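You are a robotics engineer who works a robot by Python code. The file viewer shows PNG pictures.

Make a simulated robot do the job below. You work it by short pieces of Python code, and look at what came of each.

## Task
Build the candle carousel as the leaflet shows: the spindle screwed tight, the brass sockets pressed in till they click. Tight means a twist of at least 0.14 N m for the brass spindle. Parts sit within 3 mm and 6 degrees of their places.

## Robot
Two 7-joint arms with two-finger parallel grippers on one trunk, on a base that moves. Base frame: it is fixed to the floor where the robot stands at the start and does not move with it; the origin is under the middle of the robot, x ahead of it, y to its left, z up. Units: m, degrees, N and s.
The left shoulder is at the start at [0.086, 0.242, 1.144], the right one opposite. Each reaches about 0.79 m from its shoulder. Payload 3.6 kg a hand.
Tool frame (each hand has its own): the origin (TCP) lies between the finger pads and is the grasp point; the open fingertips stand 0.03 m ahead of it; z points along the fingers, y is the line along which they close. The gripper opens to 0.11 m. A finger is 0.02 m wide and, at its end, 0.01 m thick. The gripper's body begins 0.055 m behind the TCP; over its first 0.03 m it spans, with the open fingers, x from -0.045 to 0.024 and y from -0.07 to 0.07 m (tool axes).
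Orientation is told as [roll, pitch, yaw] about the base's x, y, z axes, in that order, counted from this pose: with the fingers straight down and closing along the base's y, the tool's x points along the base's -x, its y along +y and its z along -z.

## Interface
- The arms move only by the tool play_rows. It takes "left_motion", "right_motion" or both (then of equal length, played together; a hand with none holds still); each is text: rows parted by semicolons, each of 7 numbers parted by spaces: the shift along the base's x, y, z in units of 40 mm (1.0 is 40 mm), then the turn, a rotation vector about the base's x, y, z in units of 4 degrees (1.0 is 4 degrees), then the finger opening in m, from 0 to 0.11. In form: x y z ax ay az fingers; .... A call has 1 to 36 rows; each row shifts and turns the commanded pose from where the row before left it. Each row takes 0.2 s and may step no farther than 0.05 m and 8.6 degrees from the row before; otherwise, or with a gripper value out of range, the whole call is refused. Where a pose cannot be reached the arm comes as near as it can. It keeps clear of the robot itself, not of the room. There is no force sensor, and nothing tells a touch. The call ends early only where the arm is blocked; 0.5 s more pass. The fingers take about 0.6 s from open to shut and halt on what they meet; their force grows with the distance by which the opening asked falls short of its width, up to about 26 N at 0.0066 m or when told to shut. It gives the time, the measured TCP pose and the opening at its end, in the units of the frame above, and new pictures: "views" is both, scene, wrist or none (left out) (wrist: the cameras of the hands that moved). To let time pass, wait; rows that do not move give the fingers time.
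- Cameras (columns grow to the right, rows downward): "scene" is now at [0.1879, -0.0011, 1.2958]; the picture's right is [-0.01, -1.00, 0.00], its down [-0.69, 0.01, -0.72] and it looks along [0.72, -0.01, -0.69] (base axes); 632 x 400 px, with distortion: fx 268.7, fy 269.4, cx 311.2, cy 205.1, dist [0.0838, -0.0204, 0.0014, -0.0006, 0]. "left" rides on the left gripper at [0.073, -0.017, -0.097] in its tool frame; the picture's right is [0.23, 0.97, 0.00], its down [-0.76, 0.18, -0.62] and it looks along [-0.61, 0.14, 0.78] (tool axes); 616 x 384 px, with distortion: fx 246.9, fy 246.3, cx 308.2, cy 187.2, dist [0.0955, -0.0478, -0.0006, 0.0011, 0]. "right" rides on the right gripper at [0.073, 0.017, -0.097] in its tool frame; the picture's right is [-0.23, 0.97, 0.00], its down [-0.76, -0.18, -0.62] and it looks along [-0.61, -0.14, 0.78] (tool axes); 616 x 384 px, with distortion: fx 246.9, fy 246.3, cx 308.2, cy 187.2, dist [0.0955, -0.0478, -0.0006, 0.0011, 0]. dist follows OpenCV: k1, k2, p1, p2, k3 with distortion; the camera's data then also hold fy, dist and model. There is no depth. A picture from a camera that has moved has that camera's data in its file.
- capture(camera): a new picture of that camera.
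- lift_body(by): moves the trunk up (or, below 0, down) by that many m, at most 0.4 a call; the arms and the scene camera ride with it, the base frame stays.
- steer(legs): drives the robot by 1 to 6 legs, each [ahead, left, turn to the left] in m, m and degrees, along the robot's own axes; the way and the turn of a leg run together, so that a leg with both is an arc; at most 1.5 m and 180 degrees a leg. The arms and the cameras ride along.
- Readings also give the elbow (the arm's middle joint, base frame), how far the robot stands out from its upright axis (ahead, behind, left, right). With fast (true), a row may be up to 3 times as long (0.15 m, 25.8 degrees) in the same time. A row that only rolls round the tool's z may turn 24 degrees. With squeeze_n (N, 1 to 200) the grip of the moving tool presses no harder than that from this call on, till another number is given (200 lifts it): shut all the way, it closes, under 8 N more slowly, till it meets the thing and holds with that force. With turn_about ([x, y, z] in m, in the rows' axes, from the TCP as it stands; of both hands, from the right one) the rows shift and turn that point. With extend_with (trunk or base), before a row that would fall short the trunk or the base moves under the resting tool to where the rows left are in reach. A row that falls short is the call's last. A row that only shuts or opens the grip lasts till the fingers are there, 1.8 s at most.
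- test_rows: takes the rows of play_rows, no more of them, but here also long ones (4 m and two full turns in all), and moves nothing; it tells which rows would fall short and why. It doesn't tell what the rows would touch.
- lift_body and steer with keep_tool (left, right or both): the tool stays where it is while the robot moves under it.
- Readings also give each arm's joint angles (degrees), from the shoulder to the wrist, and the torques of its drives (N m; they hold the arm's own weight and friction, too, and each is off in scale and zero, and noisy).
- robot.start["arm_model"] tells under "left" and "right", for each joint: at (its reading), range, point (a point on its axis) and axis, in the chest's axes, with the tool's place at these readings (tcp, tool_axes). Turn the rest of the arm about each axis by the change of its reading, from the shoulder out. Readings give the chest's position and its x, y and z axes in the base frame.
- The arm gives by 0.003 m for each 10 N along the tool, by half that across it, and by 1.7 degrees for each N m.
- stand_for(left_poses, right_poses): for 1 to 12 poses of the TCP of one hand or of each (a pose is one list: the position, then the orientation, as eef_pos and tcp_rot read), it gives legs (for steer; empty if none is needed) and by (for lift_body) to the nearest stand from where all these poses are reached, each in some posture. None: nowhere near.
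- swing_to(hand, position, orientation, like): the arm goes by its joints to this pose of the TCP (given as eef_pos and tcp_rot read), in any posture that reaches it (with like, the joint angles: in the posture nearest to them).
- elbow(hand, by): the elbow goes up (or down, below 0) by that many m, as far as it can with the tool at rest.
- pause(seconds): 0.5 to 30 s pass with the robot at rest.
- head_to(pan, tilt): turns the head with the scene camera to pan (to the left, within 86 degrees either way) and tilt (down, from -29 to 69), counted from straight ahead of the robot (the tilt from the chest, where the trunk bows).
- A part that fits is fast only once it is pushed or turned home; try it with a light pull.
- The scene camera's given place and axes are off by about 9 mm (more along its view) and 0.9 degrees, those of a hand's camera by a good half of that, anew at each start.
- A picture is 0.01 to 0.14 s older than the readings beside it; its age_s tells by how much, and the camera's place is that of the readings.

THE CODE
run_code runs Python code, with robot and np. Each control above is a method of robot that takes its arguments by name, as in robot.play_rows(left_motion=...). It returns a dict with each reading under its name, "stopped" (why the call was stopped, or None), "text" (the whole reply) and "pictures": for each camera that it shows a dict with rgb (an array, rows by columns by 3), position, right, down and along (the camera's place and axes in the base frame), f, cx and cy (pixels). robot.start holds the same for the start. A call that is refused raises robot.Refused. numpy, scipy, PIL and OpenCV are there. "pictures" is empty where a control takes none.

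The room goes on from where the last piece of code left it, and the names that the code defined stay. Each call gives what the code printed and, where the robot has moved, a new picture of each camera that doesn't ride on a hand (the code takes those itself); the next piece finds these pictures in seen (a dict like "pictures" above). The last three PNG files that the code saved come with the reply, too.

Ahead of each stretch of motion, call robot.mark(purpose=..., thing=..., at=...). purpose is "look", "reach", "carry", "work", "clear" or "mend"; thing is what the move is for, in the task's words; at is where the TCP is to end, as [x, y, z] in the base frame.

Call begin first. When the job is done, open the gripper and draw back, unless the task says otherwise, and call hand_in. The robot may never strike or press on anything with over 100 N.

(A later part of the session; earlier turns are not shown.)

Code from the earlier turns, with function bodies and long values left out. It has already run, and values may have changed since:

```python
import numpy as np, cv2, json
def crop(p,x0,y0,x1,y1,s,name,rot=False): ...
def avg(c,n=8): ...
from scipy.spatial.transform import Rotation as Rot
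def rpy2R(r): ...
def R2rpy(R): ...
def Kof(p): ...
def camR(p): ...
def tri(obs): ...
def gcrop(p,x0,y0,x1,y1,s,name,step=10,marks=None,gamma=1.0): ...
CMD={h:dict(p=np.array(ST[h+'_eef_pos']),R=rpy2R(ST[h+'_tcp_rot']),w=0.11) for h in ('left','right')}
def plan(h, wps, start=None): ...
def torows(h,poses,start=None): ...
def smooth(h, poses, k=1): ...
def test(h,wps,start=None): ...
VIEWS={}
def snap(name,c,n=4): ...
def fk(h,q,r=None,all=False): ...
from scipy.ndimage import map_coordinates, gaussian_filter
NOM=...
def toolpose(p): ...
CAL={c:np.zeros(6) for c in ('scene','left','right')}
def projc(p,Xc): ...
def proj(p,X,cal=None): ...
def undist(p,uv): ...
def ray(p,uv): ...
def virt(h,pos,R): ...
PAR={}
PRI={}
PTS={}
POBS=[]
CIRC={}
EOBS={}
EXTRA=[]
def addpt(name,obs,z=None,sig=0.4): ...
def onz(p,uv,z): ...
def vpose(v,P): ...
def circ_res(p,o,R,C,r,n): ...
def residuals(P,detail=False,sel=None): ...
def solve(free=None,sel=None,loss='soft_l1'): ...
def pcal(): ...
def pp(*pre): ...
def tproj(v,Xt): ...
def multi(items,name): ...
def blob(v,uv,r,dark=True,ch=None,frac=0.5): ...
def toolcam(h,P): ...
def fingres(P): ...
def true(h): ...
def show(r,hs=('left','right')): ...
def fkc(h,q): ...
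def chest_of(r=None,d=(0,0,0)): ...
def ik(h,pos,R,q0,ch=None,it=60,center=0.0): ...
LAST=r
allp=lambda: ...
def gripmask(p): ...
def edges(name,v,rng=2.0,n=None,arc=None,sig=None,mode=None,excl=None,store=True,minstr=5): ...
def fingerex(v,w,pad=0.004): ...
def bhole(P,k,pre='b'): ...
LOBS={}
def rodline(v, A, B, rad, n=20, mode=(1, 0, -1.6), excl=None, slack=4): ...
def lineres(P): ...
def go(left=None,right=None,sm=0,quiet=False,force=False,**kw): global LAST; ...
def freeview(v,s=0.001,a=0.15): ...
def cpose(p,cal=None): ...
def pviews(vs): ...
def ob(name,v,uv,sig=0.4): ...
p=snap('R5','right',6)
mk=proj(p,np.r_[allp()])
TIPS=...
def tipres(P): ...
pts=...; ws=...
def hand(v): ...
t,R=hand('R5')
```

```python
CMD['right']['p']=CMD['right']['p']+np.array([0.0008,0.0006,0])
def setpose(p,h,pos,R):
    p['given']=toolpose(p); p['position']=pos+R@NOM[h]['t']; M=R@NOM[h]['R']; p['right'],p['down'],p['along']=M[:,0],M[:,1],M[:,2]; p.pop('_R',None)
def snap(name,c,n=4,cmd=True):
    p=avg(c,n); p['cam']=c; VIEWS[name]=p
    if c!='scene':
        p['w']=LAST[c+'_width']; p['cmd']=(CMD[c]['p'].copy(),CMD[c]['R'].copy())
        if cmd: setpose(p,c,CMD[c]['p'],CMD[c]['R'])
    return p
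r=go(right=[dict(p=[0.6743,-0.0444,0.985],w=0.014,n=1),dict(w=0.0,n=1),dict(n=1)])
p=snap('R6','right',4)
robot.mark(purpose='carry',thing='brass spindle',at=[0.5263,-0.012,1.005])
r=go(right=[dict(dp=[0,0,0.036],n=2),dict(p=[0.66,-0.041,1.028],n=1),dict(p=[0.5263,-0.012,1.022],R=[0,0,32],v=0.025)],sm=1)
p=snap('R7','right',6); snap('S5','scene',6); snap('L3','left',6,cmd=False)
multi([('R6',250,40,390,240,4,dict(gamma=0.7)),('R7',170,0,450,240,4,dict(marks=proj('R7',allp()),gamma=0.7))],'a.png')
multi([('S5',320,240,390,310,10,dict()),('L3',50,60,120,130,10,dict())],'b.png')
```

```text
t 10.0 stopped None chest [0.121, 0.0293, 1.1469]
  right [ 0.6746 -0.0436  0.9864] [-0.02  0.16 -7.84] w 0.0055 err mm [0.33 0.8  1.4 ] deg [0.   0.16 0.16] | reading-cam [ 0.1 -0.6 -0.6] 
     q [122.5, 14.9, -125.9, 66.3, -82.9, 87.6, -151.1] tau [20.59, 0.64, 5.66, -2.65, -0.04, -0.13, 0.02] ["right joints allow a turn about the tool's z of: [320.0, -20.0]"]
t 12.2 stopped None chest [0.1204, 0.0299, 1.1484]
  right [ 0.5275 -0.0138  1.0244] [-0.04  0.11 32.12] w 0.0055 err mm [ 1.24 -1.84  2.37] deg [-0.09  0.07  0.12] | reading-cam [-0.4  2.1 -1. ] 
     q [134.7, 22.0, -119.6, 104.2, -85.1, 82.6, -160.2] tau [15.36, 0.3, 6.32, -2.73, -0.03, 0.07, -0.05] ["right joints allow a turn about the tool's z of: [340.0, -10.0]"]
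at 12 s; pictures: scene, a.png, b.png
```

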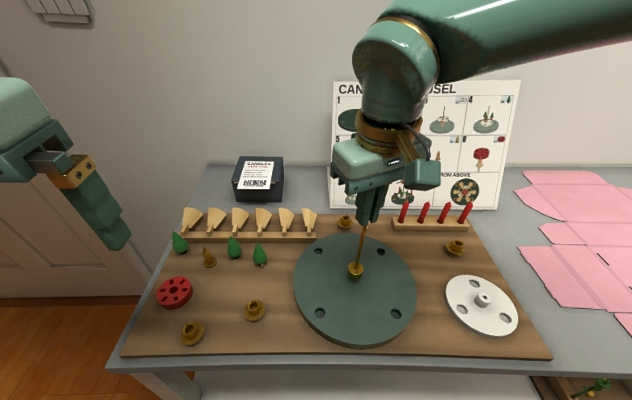

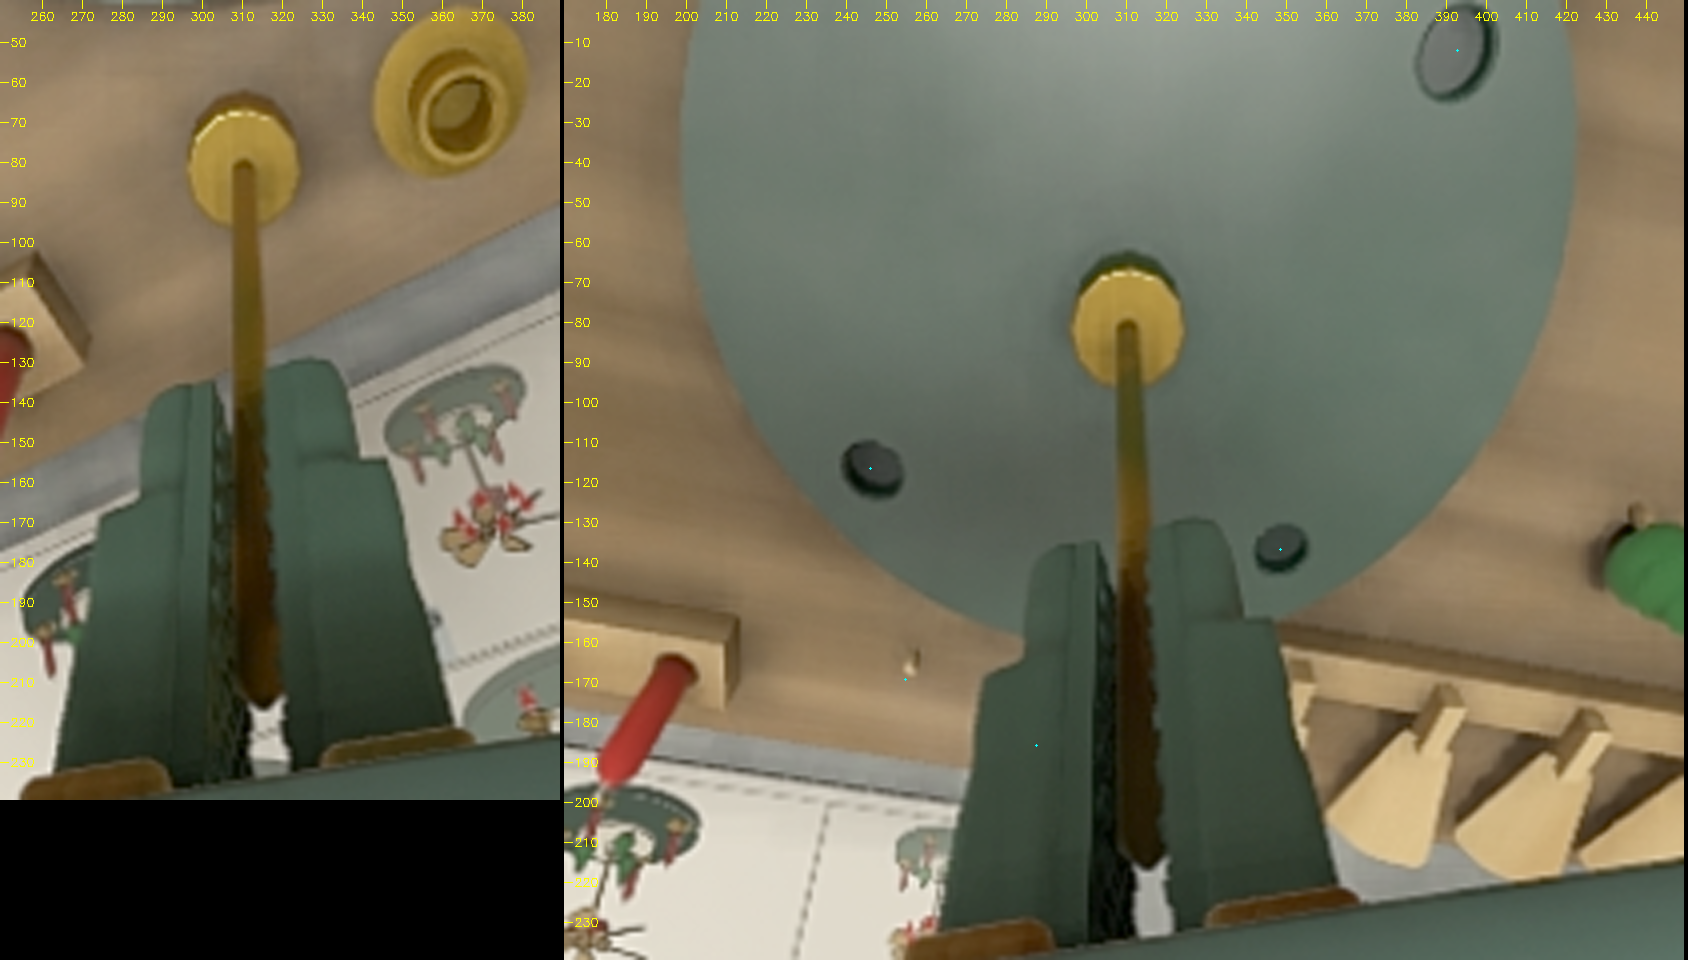

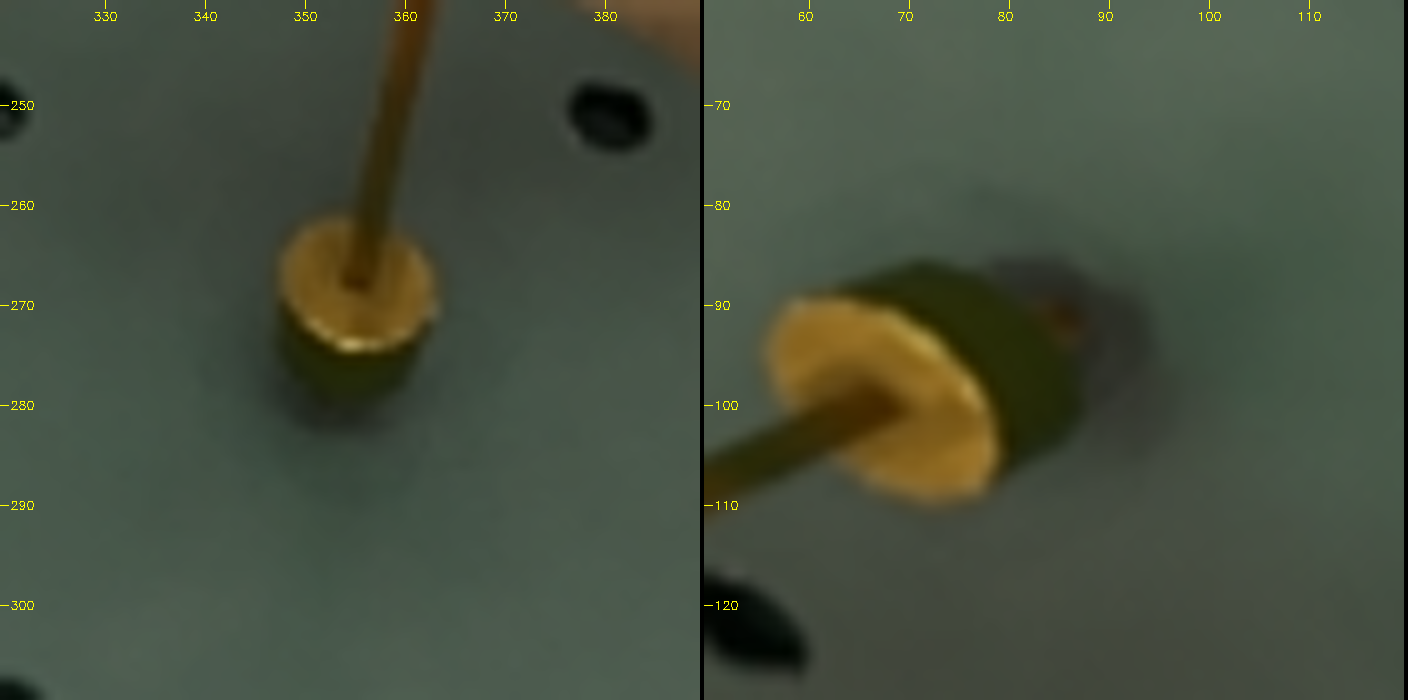

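```python
freeview('R7',0.0007,0.12); freeview('L3'); freeview('S5',0.001,0.15)
PAR.update({'c7.x':0.5263,'c7.y':-0.012,'c7.z':0.864,'col.R':0.0118})
CIRC['c7']=lambda P:([P['c7.x'],P['c7.y'],P['c7.z']],P['col.R'])
def basefeat(v,w,rng=2.0,ex2=None):
    e1=fingerex(v,w); ex=lambda q:(e1 is not None and e1(q)) or (ex2 is not None and ex2(q)); M=[]
    M.append(edges('base',v,rng=rng,arc=(100,180) if VIEWS[v]['cam']=='scene' or np.hypot(*(cpose(VIEWS[v])[0][:2]-[PAR['b.x'],PAR['b.y']]))>0.115 else None,excl=ex,mode=(1,-0.9,0),minstr=6))
    for nm in ('hFL','hNL','hNR','hFR'): M.append(edges(nm,v,rng=rng,excl=ex,mode=(0.33,0.33,0.33),minstr=5))
    return np.concatenate(M)
for it in range(2):
    M={}
    for v,w in (('R7',0.006),('S5',0),('L3',0.11)):
        M[v]=basefeat(v,w)
        M[v]=np.r_[M[v],edges('c7',v,rng=2,mode=(-1,0,0.5),minstr=25,arc=(60,150),sig=0.3)]
    for v in ('S5','L3'):
        edges('hub',v,arc=(95,180),mode=(-.5,1,0))
    edges('disc','S5',arc=(95,180),mode=(-.3,-.3,-.5))
    solve()
pp('c7','col','b.','bz'); pviews(('R7','L3','S5','L2')); pcal()
print({k:v for k,v in residuals(PAR,True).items() if k[1] in('R7','L3','S5')})
t,R=hand('R7'); print(t,R2rpy(R),'collar in tool',(np.array(CIRC['c7'](PAR)[0])-t)@R*1000)
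multi([('R7',230,0,410,150,5,dict(marks=M['R7'],gamma=0.7)),('S5',320,240,390,320,9,dict(marks=M['S5'],gamma=0.7))],'a.png')
```

```text
cost 327.4 n 1903
cost 341.0 n 1952
bz=0.8293(1.5), b.x=0.5266(0.6), b.y=-0.0119(0.4), b.R=0.1155(0.2), b.hR=0.0921(0.2), b.hr=0.0088(0.0), b.a=0.1197(1.3), colc.z=0.8263(1.6), c7.x=0.5260(0.6), c7.y=-0.0121(0.4), c7.z=0.8667(1.4), col.R=0.0134(0.1)
R7 [-0.2  0.2  1.2] [-0.06  0.08 -0.04]
L3 [-0.9 -0.8  0.3] [-0.01  0.1   0.  ]
S5 [ 0.1  0.2 -0.1] [0.01 0.02 0.02]
L2 [-0.4 -0.6  0.8] [-0.02 -0.   -0.01]
scene [2.5 9.4 6.4] [ 0.57 -0.02 -0.99] sd [0.8 1.2 1.1] [0.08 0.08 0.06]
left [-3.3  1.  -4.2] [ 0.37 -0.03  0.27] sd [0.3 0.8 1. ] [0.09 0.09 0.08]
right [-3.3  2.5  0.3] [-0.24  0.21  0.13] sd [0.2 0.8 1. ] [0.1  0.08 0.06]
{('base', 'R7'): (42, -0.01, 0.2), ('hNL', 'R7'): (37, 0.53, 0.45), ('hFR', 'R7'): (29, 0.38, 0.17), ('c7', 'R7'): (25, -0.14, 0.18), ('base', 'S5'): (39, 0.01, 0.17), ('hFL', 'S5'): (15, -0.16, 0.21), ('hNL', 'S5'): (21, 0.22, 0.17), ('hNR', 'S5'): (21, 0.1, 0.2), ('hFR', 'S5'): (16, -0.14, 0.16), ('c7', 'S5'): (9, 0.14, 0.14), ('base', 'L3'): (25, 0.0, 0.17), ('hNL', 'L3'): (29, -0.12, 0.2), ('hNR', 'L3'): (27, -0.2, 0.24), ('hFR', 'L3'): (23, -0.34, 0.24), ('c7', 'L3'): (18, 0.2, 0.13), ('hub', 'S5'): (31, -0.01, 0.17), ('hub', 'L3'): (31, -0.06, 0.32), ('disc', 'S5'): (43, -0.04, 0.08)}
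[ 0.526  -0.012   1.0231] [-0.0149  0.0987 31.9611] collar in tool [ -0.2717  -0.1207 156.4027]
at 12 s; pictures: a.png
```

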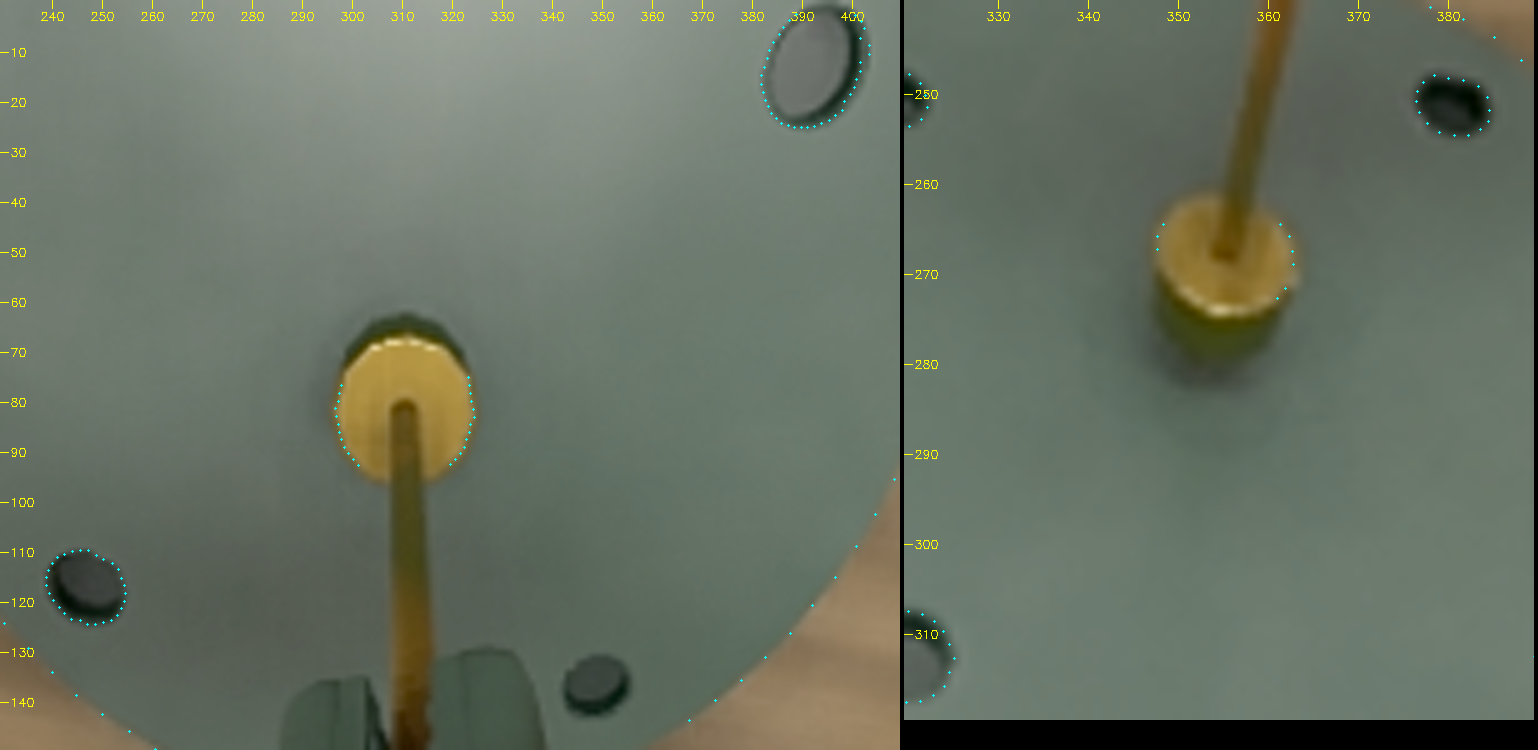

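```python
def ring(C,r,n=36):
    th=np.linspace(0,2*np.pi,n,endpoint=False); return np.array(C)+r*np.c_[np.cos(th),np.sin(th),0*th]
bx,by,bz=PAR['b.x'],PAR['b.y'],PAR['bz']
m1=proj('L2',np.r_[[[bx,by,bz+h] for h in (0,0.005,0.01,0.015)]])
m2=proj('L3',np.r_[ring([PAR['c7.x'],PAR['c7.y'],PAR['c7.z']-0.016],0.0134),ring([PAR['c7.x'],PAR['c7.y'],PAR['c7.z']],0.0134)])
m3=proj('L2',np.r_[ring([bx,by,bz-0.018],0.1155,90),ring([bx,by,bz],0.1155,90)])
m4=proj('S1',np.r_[[[bx,by,bz+h] for h in (0,0.005,0.01,0.015)]])
multi([('L2',70,80,100,105,14,dict(marks=m1,gamma=0.7)),('L3',50,80,95,115,12,dict(marks=m2,gamma=0.6)),('S1',302,238,322,262,14,dict(marks=m4,gamma=0.7))],'a.png')
multi([('L2',110,10,180,90,10,dict(marks=m3,gamma=0.6))],'b.png')
```

```text
at 12 s; pictures: a.png, b.png
```

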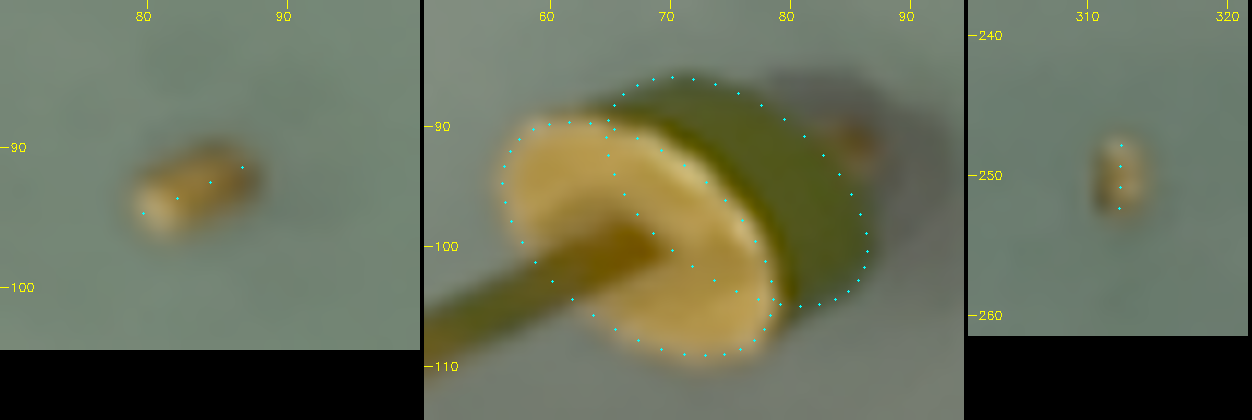

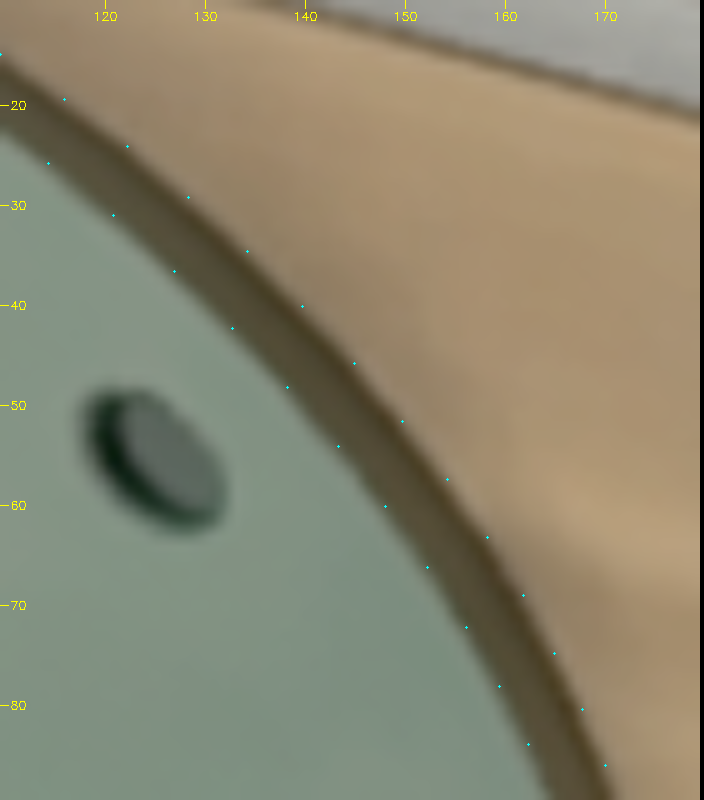

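```python
def tq(r,h='right'): return np.array(r[h+'_joint torques'])
r=go(right=[dict(p=[0.5269,-0.0118,1.0175],n=1),dict(p=[0.5269,-0.0118,1.010],n=3)])
p=snap('R8','right',4); snap('L4','left',4,cmd=False)
def colm(v,z): return proj(v,np.r_[ring([bx,by,z-0.016],0.0134),ring([bx,by,z],0.0134)])
multi([('L4',55,75,105,115,12,dict(marks=colm('L4',0.8547),gamma=0.6)),('R8',280,50,340,110,10,dict(marks=colm('R8',0.8547),gamma=0.7))],'a.png')
```

```text
t 13.4 stopped None chest [0.1204, 0.0302, 1.1483]
  right [ 0.5268 -0.0121  1.0096] [-0.15  0.19 31.95] w 0.0055 err mm [-0.1  -0.28 -0.39] deg [-0.22  0.08 -0.05] | reading-cam [-0.2  1.   1.1] 
     q [133.2, 21.7, -120.1, 104.4, -86.1, 81.2, -158.9] tau [16.99, 1.03, 6.1, -2.29, -0.24, -0.17, 0.01] ["right joints allow a turn about the tool's z of: [340.0, -10.0]"]
at 13 s; pictures: scene, a.png
```

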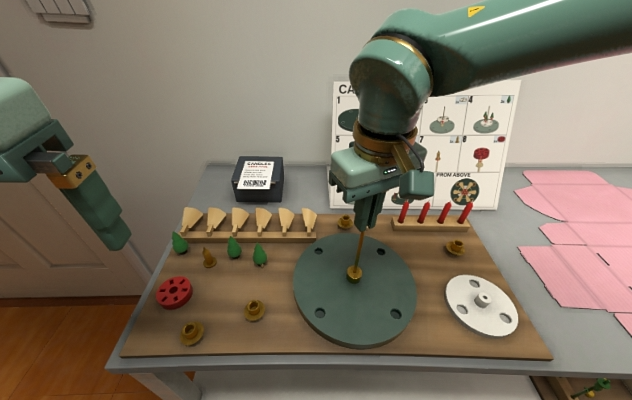

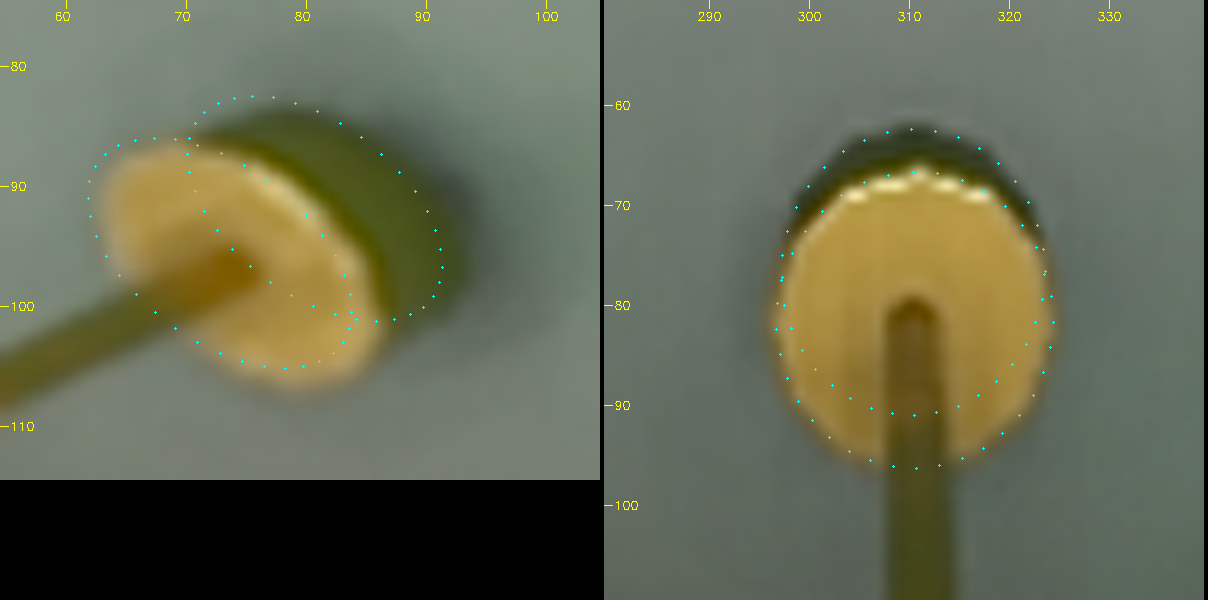

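```python
import io,contextlib
def qsolve(free,sel):
    ex=EXTRA[:]; EXTRA[:]=[]
    with contextlib.redirect_stdout(io.StringIO()): solve(free,sel)
    EXTRA[:]=ex
def regview(v,w,s=0.001,a=0.15,extra=None,rng=(3,1.5)):
    freeview(v,s,a)
    for g in rng:
        basefeat(v,w,rng=g)
        if extra: extra(v)
        qsolve(lambda k:k.startswith(v+'.v'),lambda n,vv:vv==v)
def drop(*vs):
    for k in [k for k in EOBS if k[1] in vs]: EOBS.pop(k)
    POBS[:]=[o for o in POBS if o[1] not in vs]
    for v in vs:
        if f'{v}.v0' in PAR:
            o,R=vpose(v,PAR); p=VIEWS[v]; d=CAL[p['cam']]; Rn=R@Rot.from_rotvec(d[3:]).as_matrix().T
            p['position']=o-Rn@d[:3]; p['right'],p['down'],p['along']=Rn.T; p.pop('_R',None)
            for i in range(6): PAR.pop(f'{v}.v{i}'); PRI.pop(f'{v}.v{i}')
def collar(vs,z0):
    PAR.update({'c.x':PAR['b.x'],'c.y':PAR['b.y'],'c.z':z0}); CIRC['c']=lambda P:([P['c.x'],P['c.y'],P['c.z']],P['col.R'])
    for g in (3,1.5):
        for v in vs: edges('c',v,rng=g,mode=(-1,0,0.5),minstr=20,arc=(0,150) if VIEWS[v]['cam']!='right' else (60,150),sig=0.3)
        qsolve(lambda k:k.startswith('c.'),lambda n,v:n=='c')
    out=np.array([PAR['c.x']-PAR['b.x'],PAR['c.y']-PAR['b.y'],PAR['c.z']-PAR['bz']])*1000
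    for v in vs: EOBS.pop(('c',v),None)
    for k in ('c.x','c.y','c.z'): PAR.pop(k)
    return out.round(2)
def look3(tag,z0):
    vs=['R'+tag,'L'+tag,'S'+tag]
    snap(vs[0],'right',3); snap(vs[1],'left',4,cmd=False); snap(vs[2],'scene',4)
    regview(vs[0],CMD['right']['w']+0.006,0.002,0.3); regview(vs[1],CMD['left']['w']); regview(vs[2],0)
    t,R=hand(vs[0]); print('hand',t,R2rpy(R).round(2),'collar top over base centre',collar(vs,z0)); drop(*vs)
print(collar(['R7','L3','S5'],0.8667))
look3('a',0.854)
r=go(right=[dict(dp=[0,0,-0.005],n=3)])
look3('b',0.850)
```

```text
[-0.62 -0.27 36.92]
hand [ 0.5259 -0.0096  1.0099] [-0.48  0.23 31.94] collar top over base centre [-0.39  0.71 24.32]
t 14.2 stopped None chest [0.1187, 0.0286, 1.1486]
  right [ 0.5268 -0.0116  1.0101] [-0.09  0.22 31.9 ] w 0.0055 err mm [-0.07  0.22  5.05] deg [-0.19  0.14 -0.1 ] | reading-cam [ 0.6  0.7 -1.1] 
     q [132.9, 21.6, -120.1, 104.3, -86.2, 81.1, -158.9] tau [12.58, 0.01, 4.64, -1.41, -0.11, -0.42, -0.02] ["right joints allow a turn about the tool's z of: [340.0, -10.0]"]
hand [ 0.526  -0.0101  1.009 ] [-0.35  0.28 31.76] collar top over base centre [-0.46  0.45 22.91]
at 14 s; pictures: scene
```

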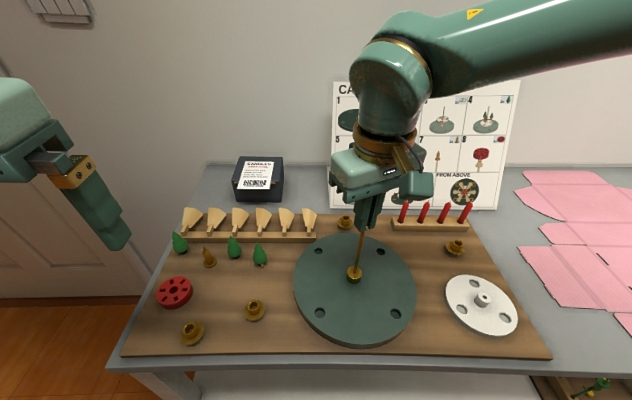

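```python
robot.mark(purpose='work',thing='brass spindle',at=[0.5269,-0.0118,1.005])
r=go(right=[dict(rv=[0,0,-160],n=10),dict(rv=[0,0,-160],n=10)])
look3('c',0.848)
p=VIEWS['Rc']; gcrop(p,100,0,520,240,3,'a.png',20,marks=proj(p,allp()))
```

```text
t 18.6 stopped None chest [0.1199, 0.028, 1.1472]
  right [ 0.5259 -0.01    1.0089] [-0.01  0.16 72.22] w 0.0055 err mm [-0.99  1.75  3.89] deg [-0.16  0.04  0.22] | reading-cam [-0.5 -1.3 -0.9] 
     q [141.7, 15.7, -131.4, 104.5, -72.0, 70.0, 158.7] tau [13.94, 0.04, 4.23, -2.39, -0.12, -0.27, 0.09] ["right joints allow a turn about the tool's z of: [20.0, -330.0]"]
hand [ 0.5268 -0.0109  1.0079] [ 0.02  0.3  72.04] collar top over base centre [-0.07  0.28 21.69]
at 19 s; pictures: scene, a.png
```

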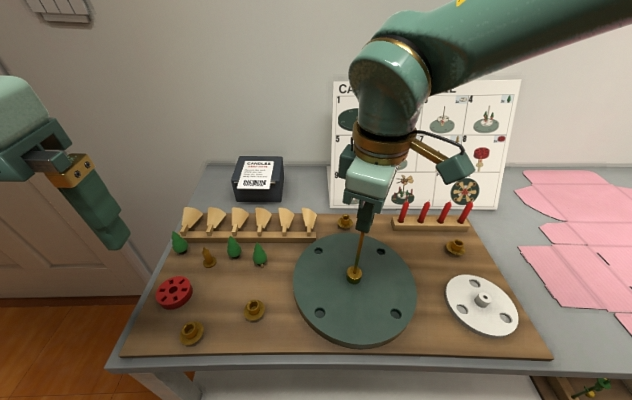

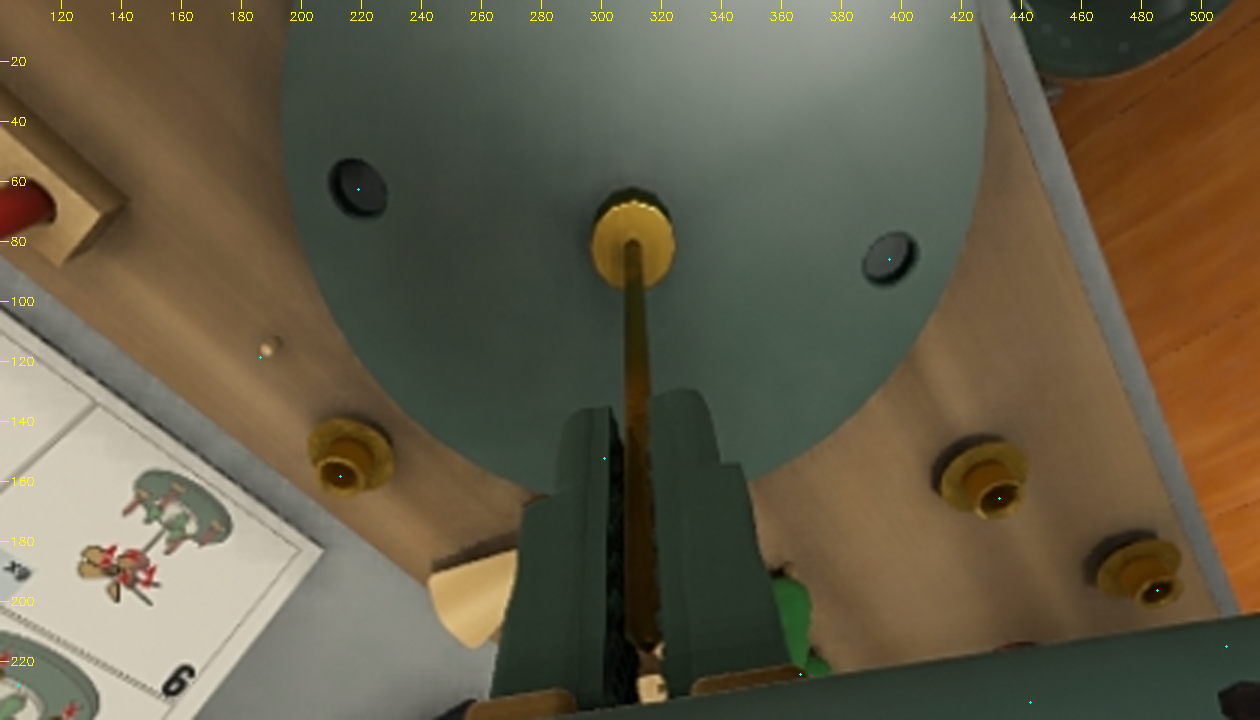

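```python
def stroke(z,dz,back=325,fwd=330,n=16):
    x,y=0.5268,-0.0118
    r=go(right=[dict(p=[x,y,z],w=0.02,n=1,wj=True),dict(n=1),dict(rv=[0,0,back/2],n=7),dict(rv=[0,0,back/2],n=7),dict(w=0.0,n=1),dict(n=1)],quiet=True)
    print('gripped',r['right_width'],r['right_joint angles'],r['right_joint torques'])
    r=go(right=[dict(rv=[0,0,-fwd/2],dp=[0,0,dz/2],n=n//2),dict(rv=[0,0,-fwd/2],dp=[0,0,dz/2],n=n//2)])
stroke(1.008,-0.003,back=322,fwd=326)
look3('d',0.847)
p=VIEWS['Rd']; multi([('Rb',280,50,340,110,8),('Rc',280,50,340,110,8),('Rd',280,50,340,110,8)],'a.png')
multi([('Lb',55,75,105,115,10,dict(gamma=0.6)),('Lc',55,75,105,115,10,dict(gamma=0.6)),('Ld',55,75,105,115,10,dict(gamma=0.6))],'b.png')
```

```text
gripped 0.0054 [131.8, 22.3, -118.7, 104.6, -88.0, 82.3, -160.7] [16.04, -0.12, 6.07, -2.46, 0.12, -0.05, 0.1]
t 26.5 stopped None chest [0.1193, 0.028, 1.1478]
  right [ 0.5256 -0.0103  1.0084] [-0.04  0.01 67.95] w 0.0054 err mm [-1.17  1.54  3.41] deg [-0.02 -0.04 -0.05] | reading-cam [ 0.5 -0.2  0.3] 
     q [141.1, 16.2, -130.7, 104.6, -73.0, 70.2, 163.4] tau [13.14, 0.58, 4.12, -1.6, 0.02, -0.33, 0.0] ["right joints allow a turn about the tool's z of: [20.0, -330.0]"]
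hand [ 0.5271 -0.0102  1.0075] [ 0.    0.21 67.72] collar top over base centre [-0.04  0.3  21.03]
at 27 s; pictures: scene, a.png, b.png
```

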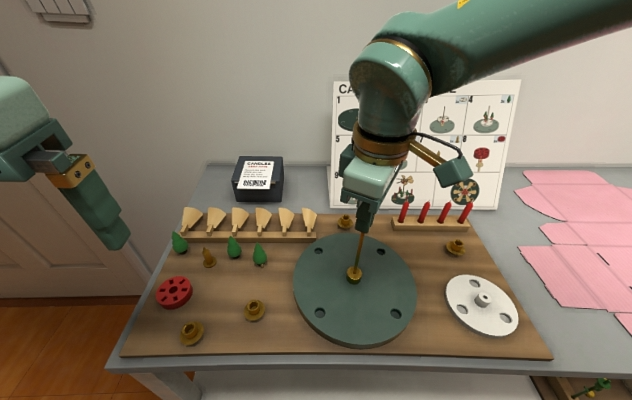

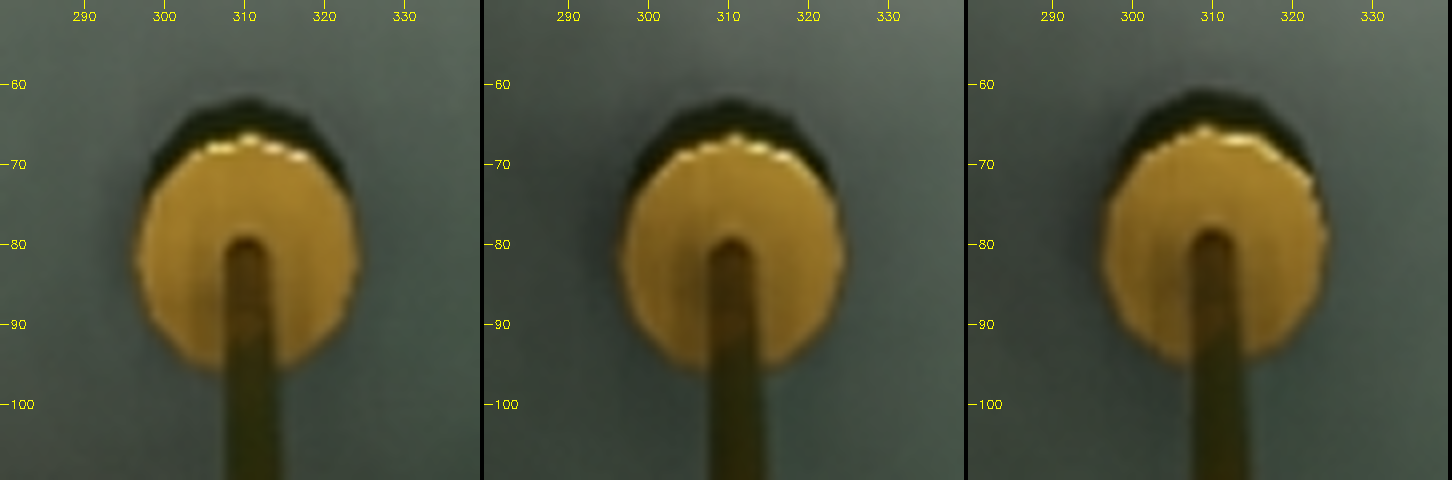

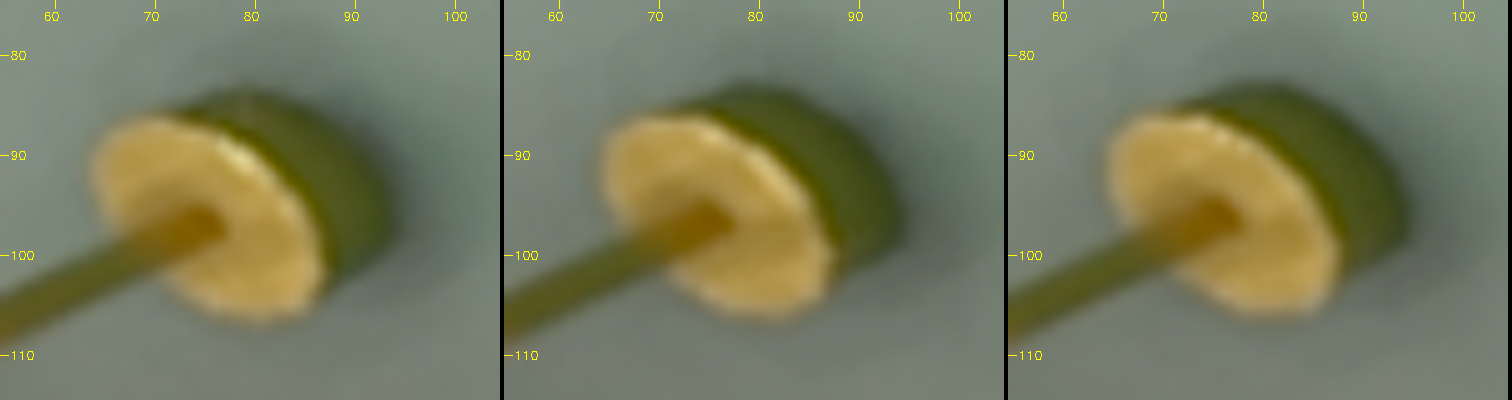

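```python
stroke(1.0075,-0.002,back=330,fwd=330,n=14)
look3('e',0.850)
multi([('Rc',280,50,340,110,8),('Rd',280,50,340,110,8),('Re',280,50,340,110,8)],'a.png')
```

```text
gripped 0.0054 [131.9, 21.9, -119.3, 104.3, -87.5, 81.9, -164.4] [15.6, -0.29, 6.48, -2.02, 0.02, -0.23, 0.02]
t 34.1 stopped None chest [0.1198, 0.0286, 1.1485]
  right [ 0.5255 -0.0114  1.0077] [-0.02  0.18 68.11] w 0.0054 err mm [-1.3   0.4   2.17] deg [-0.18  0.05  0.11] | reading-cam [0.7 0.8 0.6] 
     q [140.4, 16.6, -130.0, 104.5, -74.1, 71.1, 163.4] tau [15.1, 0.55, 4.43, -3.22, -0.17, -0.15, 0.01] ["right joints allow a turn about the tool's z of: [10.0, -330.0]"]
hand [ 0.5272 -0.0108  1.007 ] [ 0.09  0.31 67.9 ] collar top over base centre [ 0.11  0.2  19.7 ]
at 34 s; pictures: scene, a.png
```

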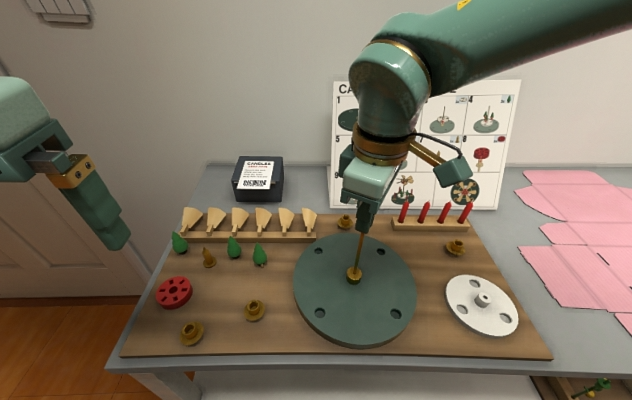

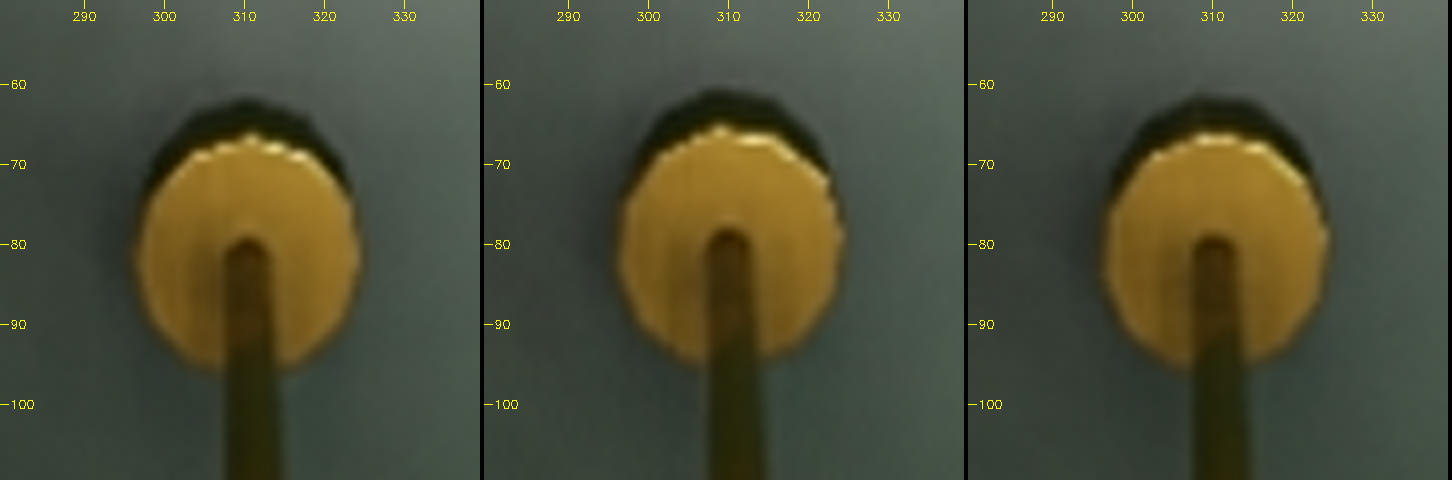

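```python
stroke(1.0065,-0.002,back=330,fwd=330,n=14)
look3('f',0.848)
multi([('Re',280,50,340,110,8),('Rf',280,50,340,110,8),('Lf',55,75,105,115,10,dict(gamma=0.6))],'a.png')
```

```text
gripped 0.0054 [131.7, 22.2, -119.0, 104.6, -87.9, 81.8, -164.4] [15.95, 0.44, 6.37, -2.28, 0.13, 0.05, 0.08]
t 41.9 stopped None chest [0.12, 0.03, 1.1472]
  right [ 0.5255 -0.0102  1.0058] [ 0.02 -0.12 68.04] w 0.0054 err mm [-1.29  1.65  1.35] deg [ 0.12 -0.02  0.04] | reading-cam [ 1.  -1.5  0.5] 
     q [140.2, 17.0, -129.5, 104.7, -74.7, 71.3, 163.8] tau [16.33, 1.64, 4.26, -3.19, -0.48, 0.13, 0.07] ["right joints allow a turn about the tool's z of: [10.0, -330.0]"]
hand [ 0.5272 -0.0105  1.0058] [ 0.07  0.1  67.86] collar top over base centre [ 0.01  0.17 19.04]
at 42 s; pictures: scene, a.png
```

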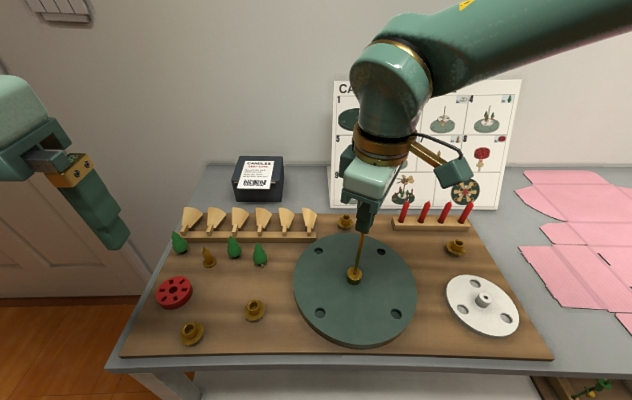

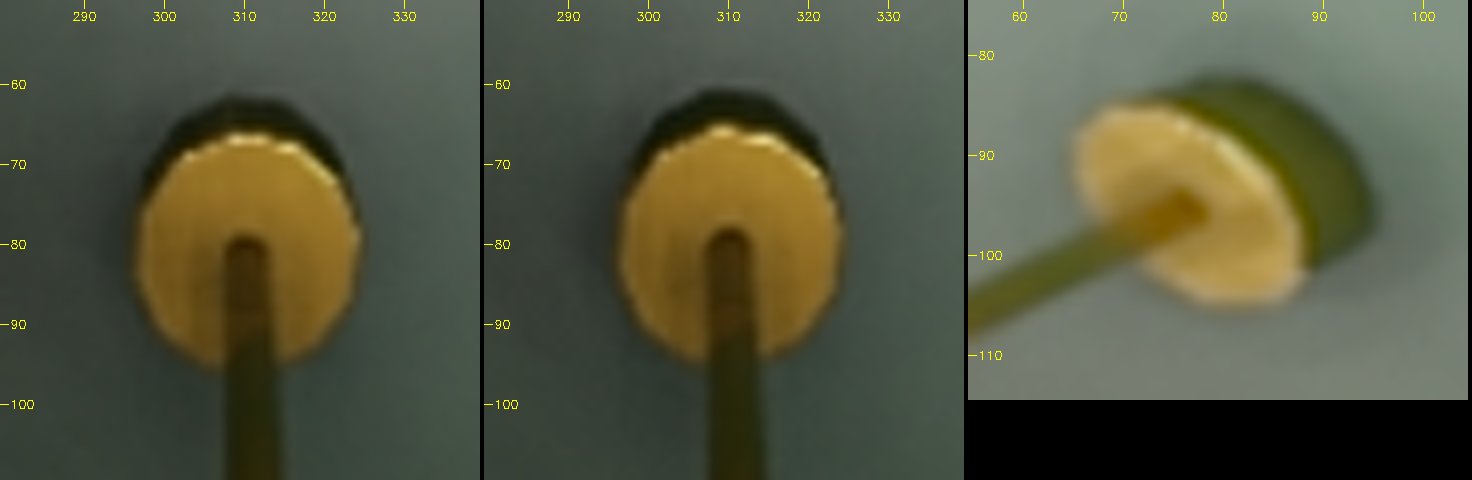

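```python
stroke(1.0055,-0.002,back=330,fwd=330,n=14)
look3('g',0.847)
multi([('Rf',280,50,340,110,8),('Rg',280,50,340,110,8),('Lg',55,75,105,115,10,dict(gamma=0.6))],'a.png')
print(robot.test_rows(right_motion='0 0 0 0 0 0 0').keys())
```

```text
gripped 0.0054 [131.7, 22.5, -118.4, 104.6, -88.3, 82.7, -164.7] [15.67, 0.78, 5.33, -2.67, -0.12, -0.03, -0.01]
t 49.7 stopped None chest [0.12, 0.0298, 1.1473]
  right [ 0.526  -0.0104  1.0062] [-0.01  0.06 67.87] w 0.0055 err mm [-0.78  1.42  2.73] deg [-0.06  0.01 -0.13] | reading-cam [-0.4 -0.3 -0.5] 
     q [139.2, 17.7, -128.2, 104.8, -76.5, 72.7, 164.5] tau [14.8, 0.07, 4.98, -2.37, 0.16, 0.05, 0.14] ["right joints allow a turn about the tool's z of: [20.0, -330.0]"]
hand [ 0.5269 -0.0108  1.0061] [-0.    0.1  67.71] collar top over base centre [-0.05  0.1  18.61]
dict_keys(['stopped', 'text', 'every row is in reach', 'pictures'])
at 50 s; pictures: scene, a.png
```

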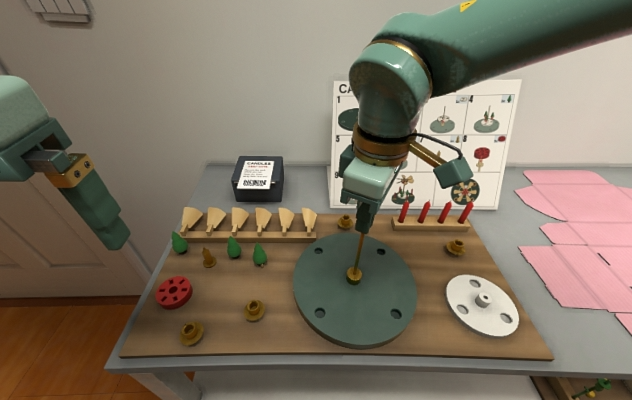

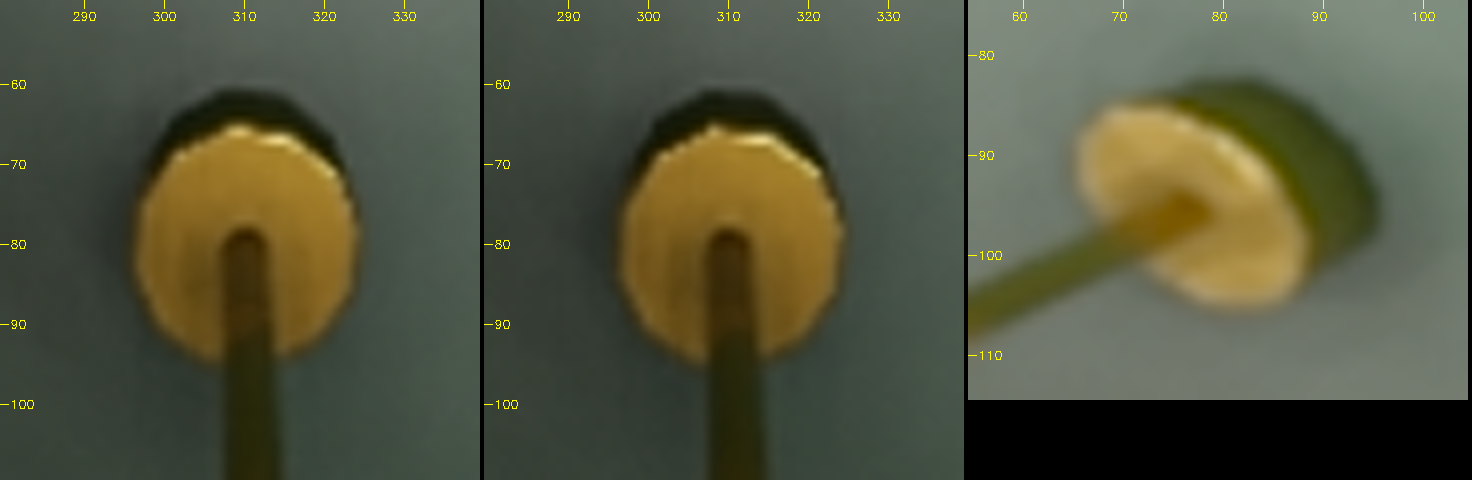

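```python
def phase(v,z,plot=False):
    p=VIEWS[v]
    if '_f' not in p: p['_f']=p['rgb'].astype(np.float32)
    C=onz(v,blob(v,(310,80),17,dark=False,ch=[1,0,-1],frac=0.6),z) if False else np.array([PAR['b.x'],PAR['b.y'],z])
    o,_=cpose(p); a0=np.arctan2(o[1]-C[1],o[0]-C[0])
    th=a0+np.radians(np.r_[np.arange(-160,161,2.5)]); rs=np.arange(0.0105,0.0165,0.0001); out=[]
    for t in th:
        xy=proj(p,C+rs[:,None]*np.array([np.cos(t),np.sin(t),0]))
        f=map_coordinates(p['_f'][...,0]-0.8*p['_f'][...,2],[xy[:,1],xy[:,0]],order=3,prefilter=True)
        hi=f[:8].mean(); lo=f[-6:].mean(); out.append(rs[0]+np.clip((f-lo)/(hi-lo),0,1).sum()*0.0001)
    out=np.array(out); m=np.abs(np.degrees(th-a0))>50
    A=np.c_[np.ones(len(th)),np.cos(th),np.sin(th),np.cos(2*th),np.sin(2*th),np.cos(3*th),np.sin(3*th)]
    res={}
    for N in (10,12,14,16):
        c=np.linalg.lstsq(np.c_[A,np.cos(N*th),np.sin(N*th)][m],out[m],rcond=None)[0]; res[N]=(round(np.hypot(*c[-2:])*1000,3),round(np.degrees(np.arctan2(c[-1],c[-2]))/N%(360/N),1))
    yaw=R2rpy(p['cmd'][1])[2]
    return res[12],round((res[12][1]-yaw)%30,1),{k:x[0] for k,x in res.items()}
for v,z in (('R7',0.0369),('Ra',.0243),('Rb',.0229),('Rc',.0217),('Rd',.021),('Re',.0197),('Rf',.019),('Rg',.0186)):
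    print(v,'(amp, world phase), phase in hand:',phase(v,PAR['bz']+z))
```

```text
R7 (amp, world phase), phase in hand: ((np.float64(0.105), np.float64(16.0)), np.float64(14.0), {10: np.float64(0.039), 12: np.float64(0.105), 14: np.float64(0.043), 16: np.float64(0.013)})
Ra (amp, world phase), phase in hand: ((np.float64(0.114), np.float64(16.1)), np.float64(14.1), {10: np.float64(0.067), 12: np.float64(0.114), 14: np.float64(0.018), 16: np.float64(0.02)})
Rb (amp, world phase), phase in hand: ((np.float64(0.103), np.float64(16.7)), np.float64(14.7), {10: np.float64(0.048), 12: np.float64(0.103), 14: np.float64(0.031), 16: np.float64(0.009)})
Rc (amp, world phase), phase in hand: ((np.float64(0.087), np.float64(27.8)), np.float64(15.8), {10: np.float64(0.049), 12: np.float64(0.087), 14: np.float64(0.033), 16: np.float64(0.01)})
Rd (amp, world phase), phase in hand: ((np.float64(0.107), np.float64(2.8)), np.float64(24.8), {10: np.float64(0.056), 12: np.float64(0.107), 14: np.float64(0.047), 16: np.float64(0.026)})
Re (amp, world phase), phase in hand: ((np.float64(0.099), np.float64(3.8)), np.float64(25.8), {10: np.float64(0.058), 12: np.float64(0.099), 14: np.float64(0.046), 16: np.float64(0.01)})
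Rf (amp, world phase), phase in hand: ((np.float64(0.094), np.float64(4.1)), np.float64(26.1), {10: np.float64(0.061), 12: np.float64(0.094), 14: np.float64(0.031), 16: np.float64(0.027)})
Rg (amp, world phase), phase in hand: ((np.float64(0.113), np.float64(6.1)), np.float64(28.1), {10: np.float64(0.057), 12: np.float64(0.113), 14: np.float64(0.029), 16: np.float64(0.024)})
at 50 s; pictures: none, as the robot has not moved
```

```python
r=go(right=[dict(p=[0.5268,-0.0116,1.0055],w=0.02,n=1,wj=True),dict(n=1),dict(rv=[0,0,165],n=7),dict(rv=[0,0,165],n=7),dict(w=0.0,n=1),dict(n=1)],quiet=True)
print(r['right_joint torques'])
def chk(tag):
    v='R'+tag; snap(v,'right',4); regview(v,0.006,0.002,0.3); drop(v); print(tag,'tau7',LAST['right_joint torques'][6],'yaw',R2rpy(CMD['right']['R'])[2].round(1),R2rpy(hand(v)[1])[2].round(2),phase(v,PAR['bz']+0.018)[:2])
chk('h0')
r=go(right=[dict(rv=[0,0,-75],dp=[0,0,-0.001],n=5)],quiet=True); chk('h1')
```

```text
[15.47, 1.14, 6.16, -2.22, -0.1, 0.05, 0.06]
h0 tau7 0.06 yaw 38.0 38.0 ((np.float64(0.087), np.float64(6.2)), np.float64(28.2))
h1 tau7 0.08 yaw -37.0 -37.36 ((np.float64(0.12), np.float64(3.6)), np.float64(10.6))
at 55 s; pictures: scene
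```

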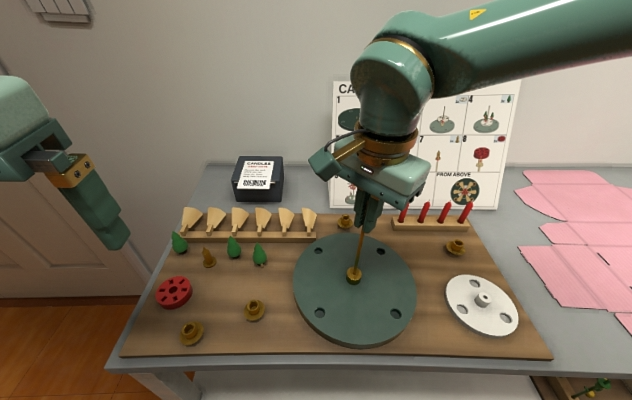

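```python
snap('Sh','scene',4)
def boxedges(c,A,hs,n=8):
    pts=[]
    for ax in range(3):
        o=[i for i in range(3) if i!=ax]
        for s1 in(-1,1):
            for s2 in(-1,1):
                for t in np.linspace(-1,1,n):
                    v=np.zeros(3); v[ax]=t; v[o[0]]=s1; v[o[1]]=s2; pts.append(np.array(c)+A@(v*hs))
    return np.array(pts)
def handpts(h,n=8):
    N=NOM[h]
    return np.r_[boxedges(N['t']-0.014*N['R'][:,2],N['R'],np.array([0.021,0.021,0.013]),n),
      boxedges([-0.0105,0,-0.07],np.eye(3),np.array([0.0345,0.07,0.015]),n),
      boxedges([-0.012,0,-0.10],np.eye(3),np.array([0.036,0.06,0.018]),n)]
its=[]
for sv,rv in (('Sg','Rg'),('Sh','Rh1')):
    t,R=hand(rv); its.append((sv,300,90,490,240,4,dict(marks=proj(sv,t+handpts('right',14)@R.T),step=20,gamma=0.7)))
multi(its,'a.png')
t,R=hand('R1'); t2,R2=hand('R4')
multi([('S1',380,70,540,210,4,dict(marks=proj('S1',t+handpts('right',14)@R.T),step=20,gamma=0.7)),('S3',330,10,480,170,4,dict(marks=proj('S3',t2+handpts('right',14)@R2.T),step=20,gamma=0.7))],'b.png')
```

```text
at 55 s; pictures: a.png, b.png
```

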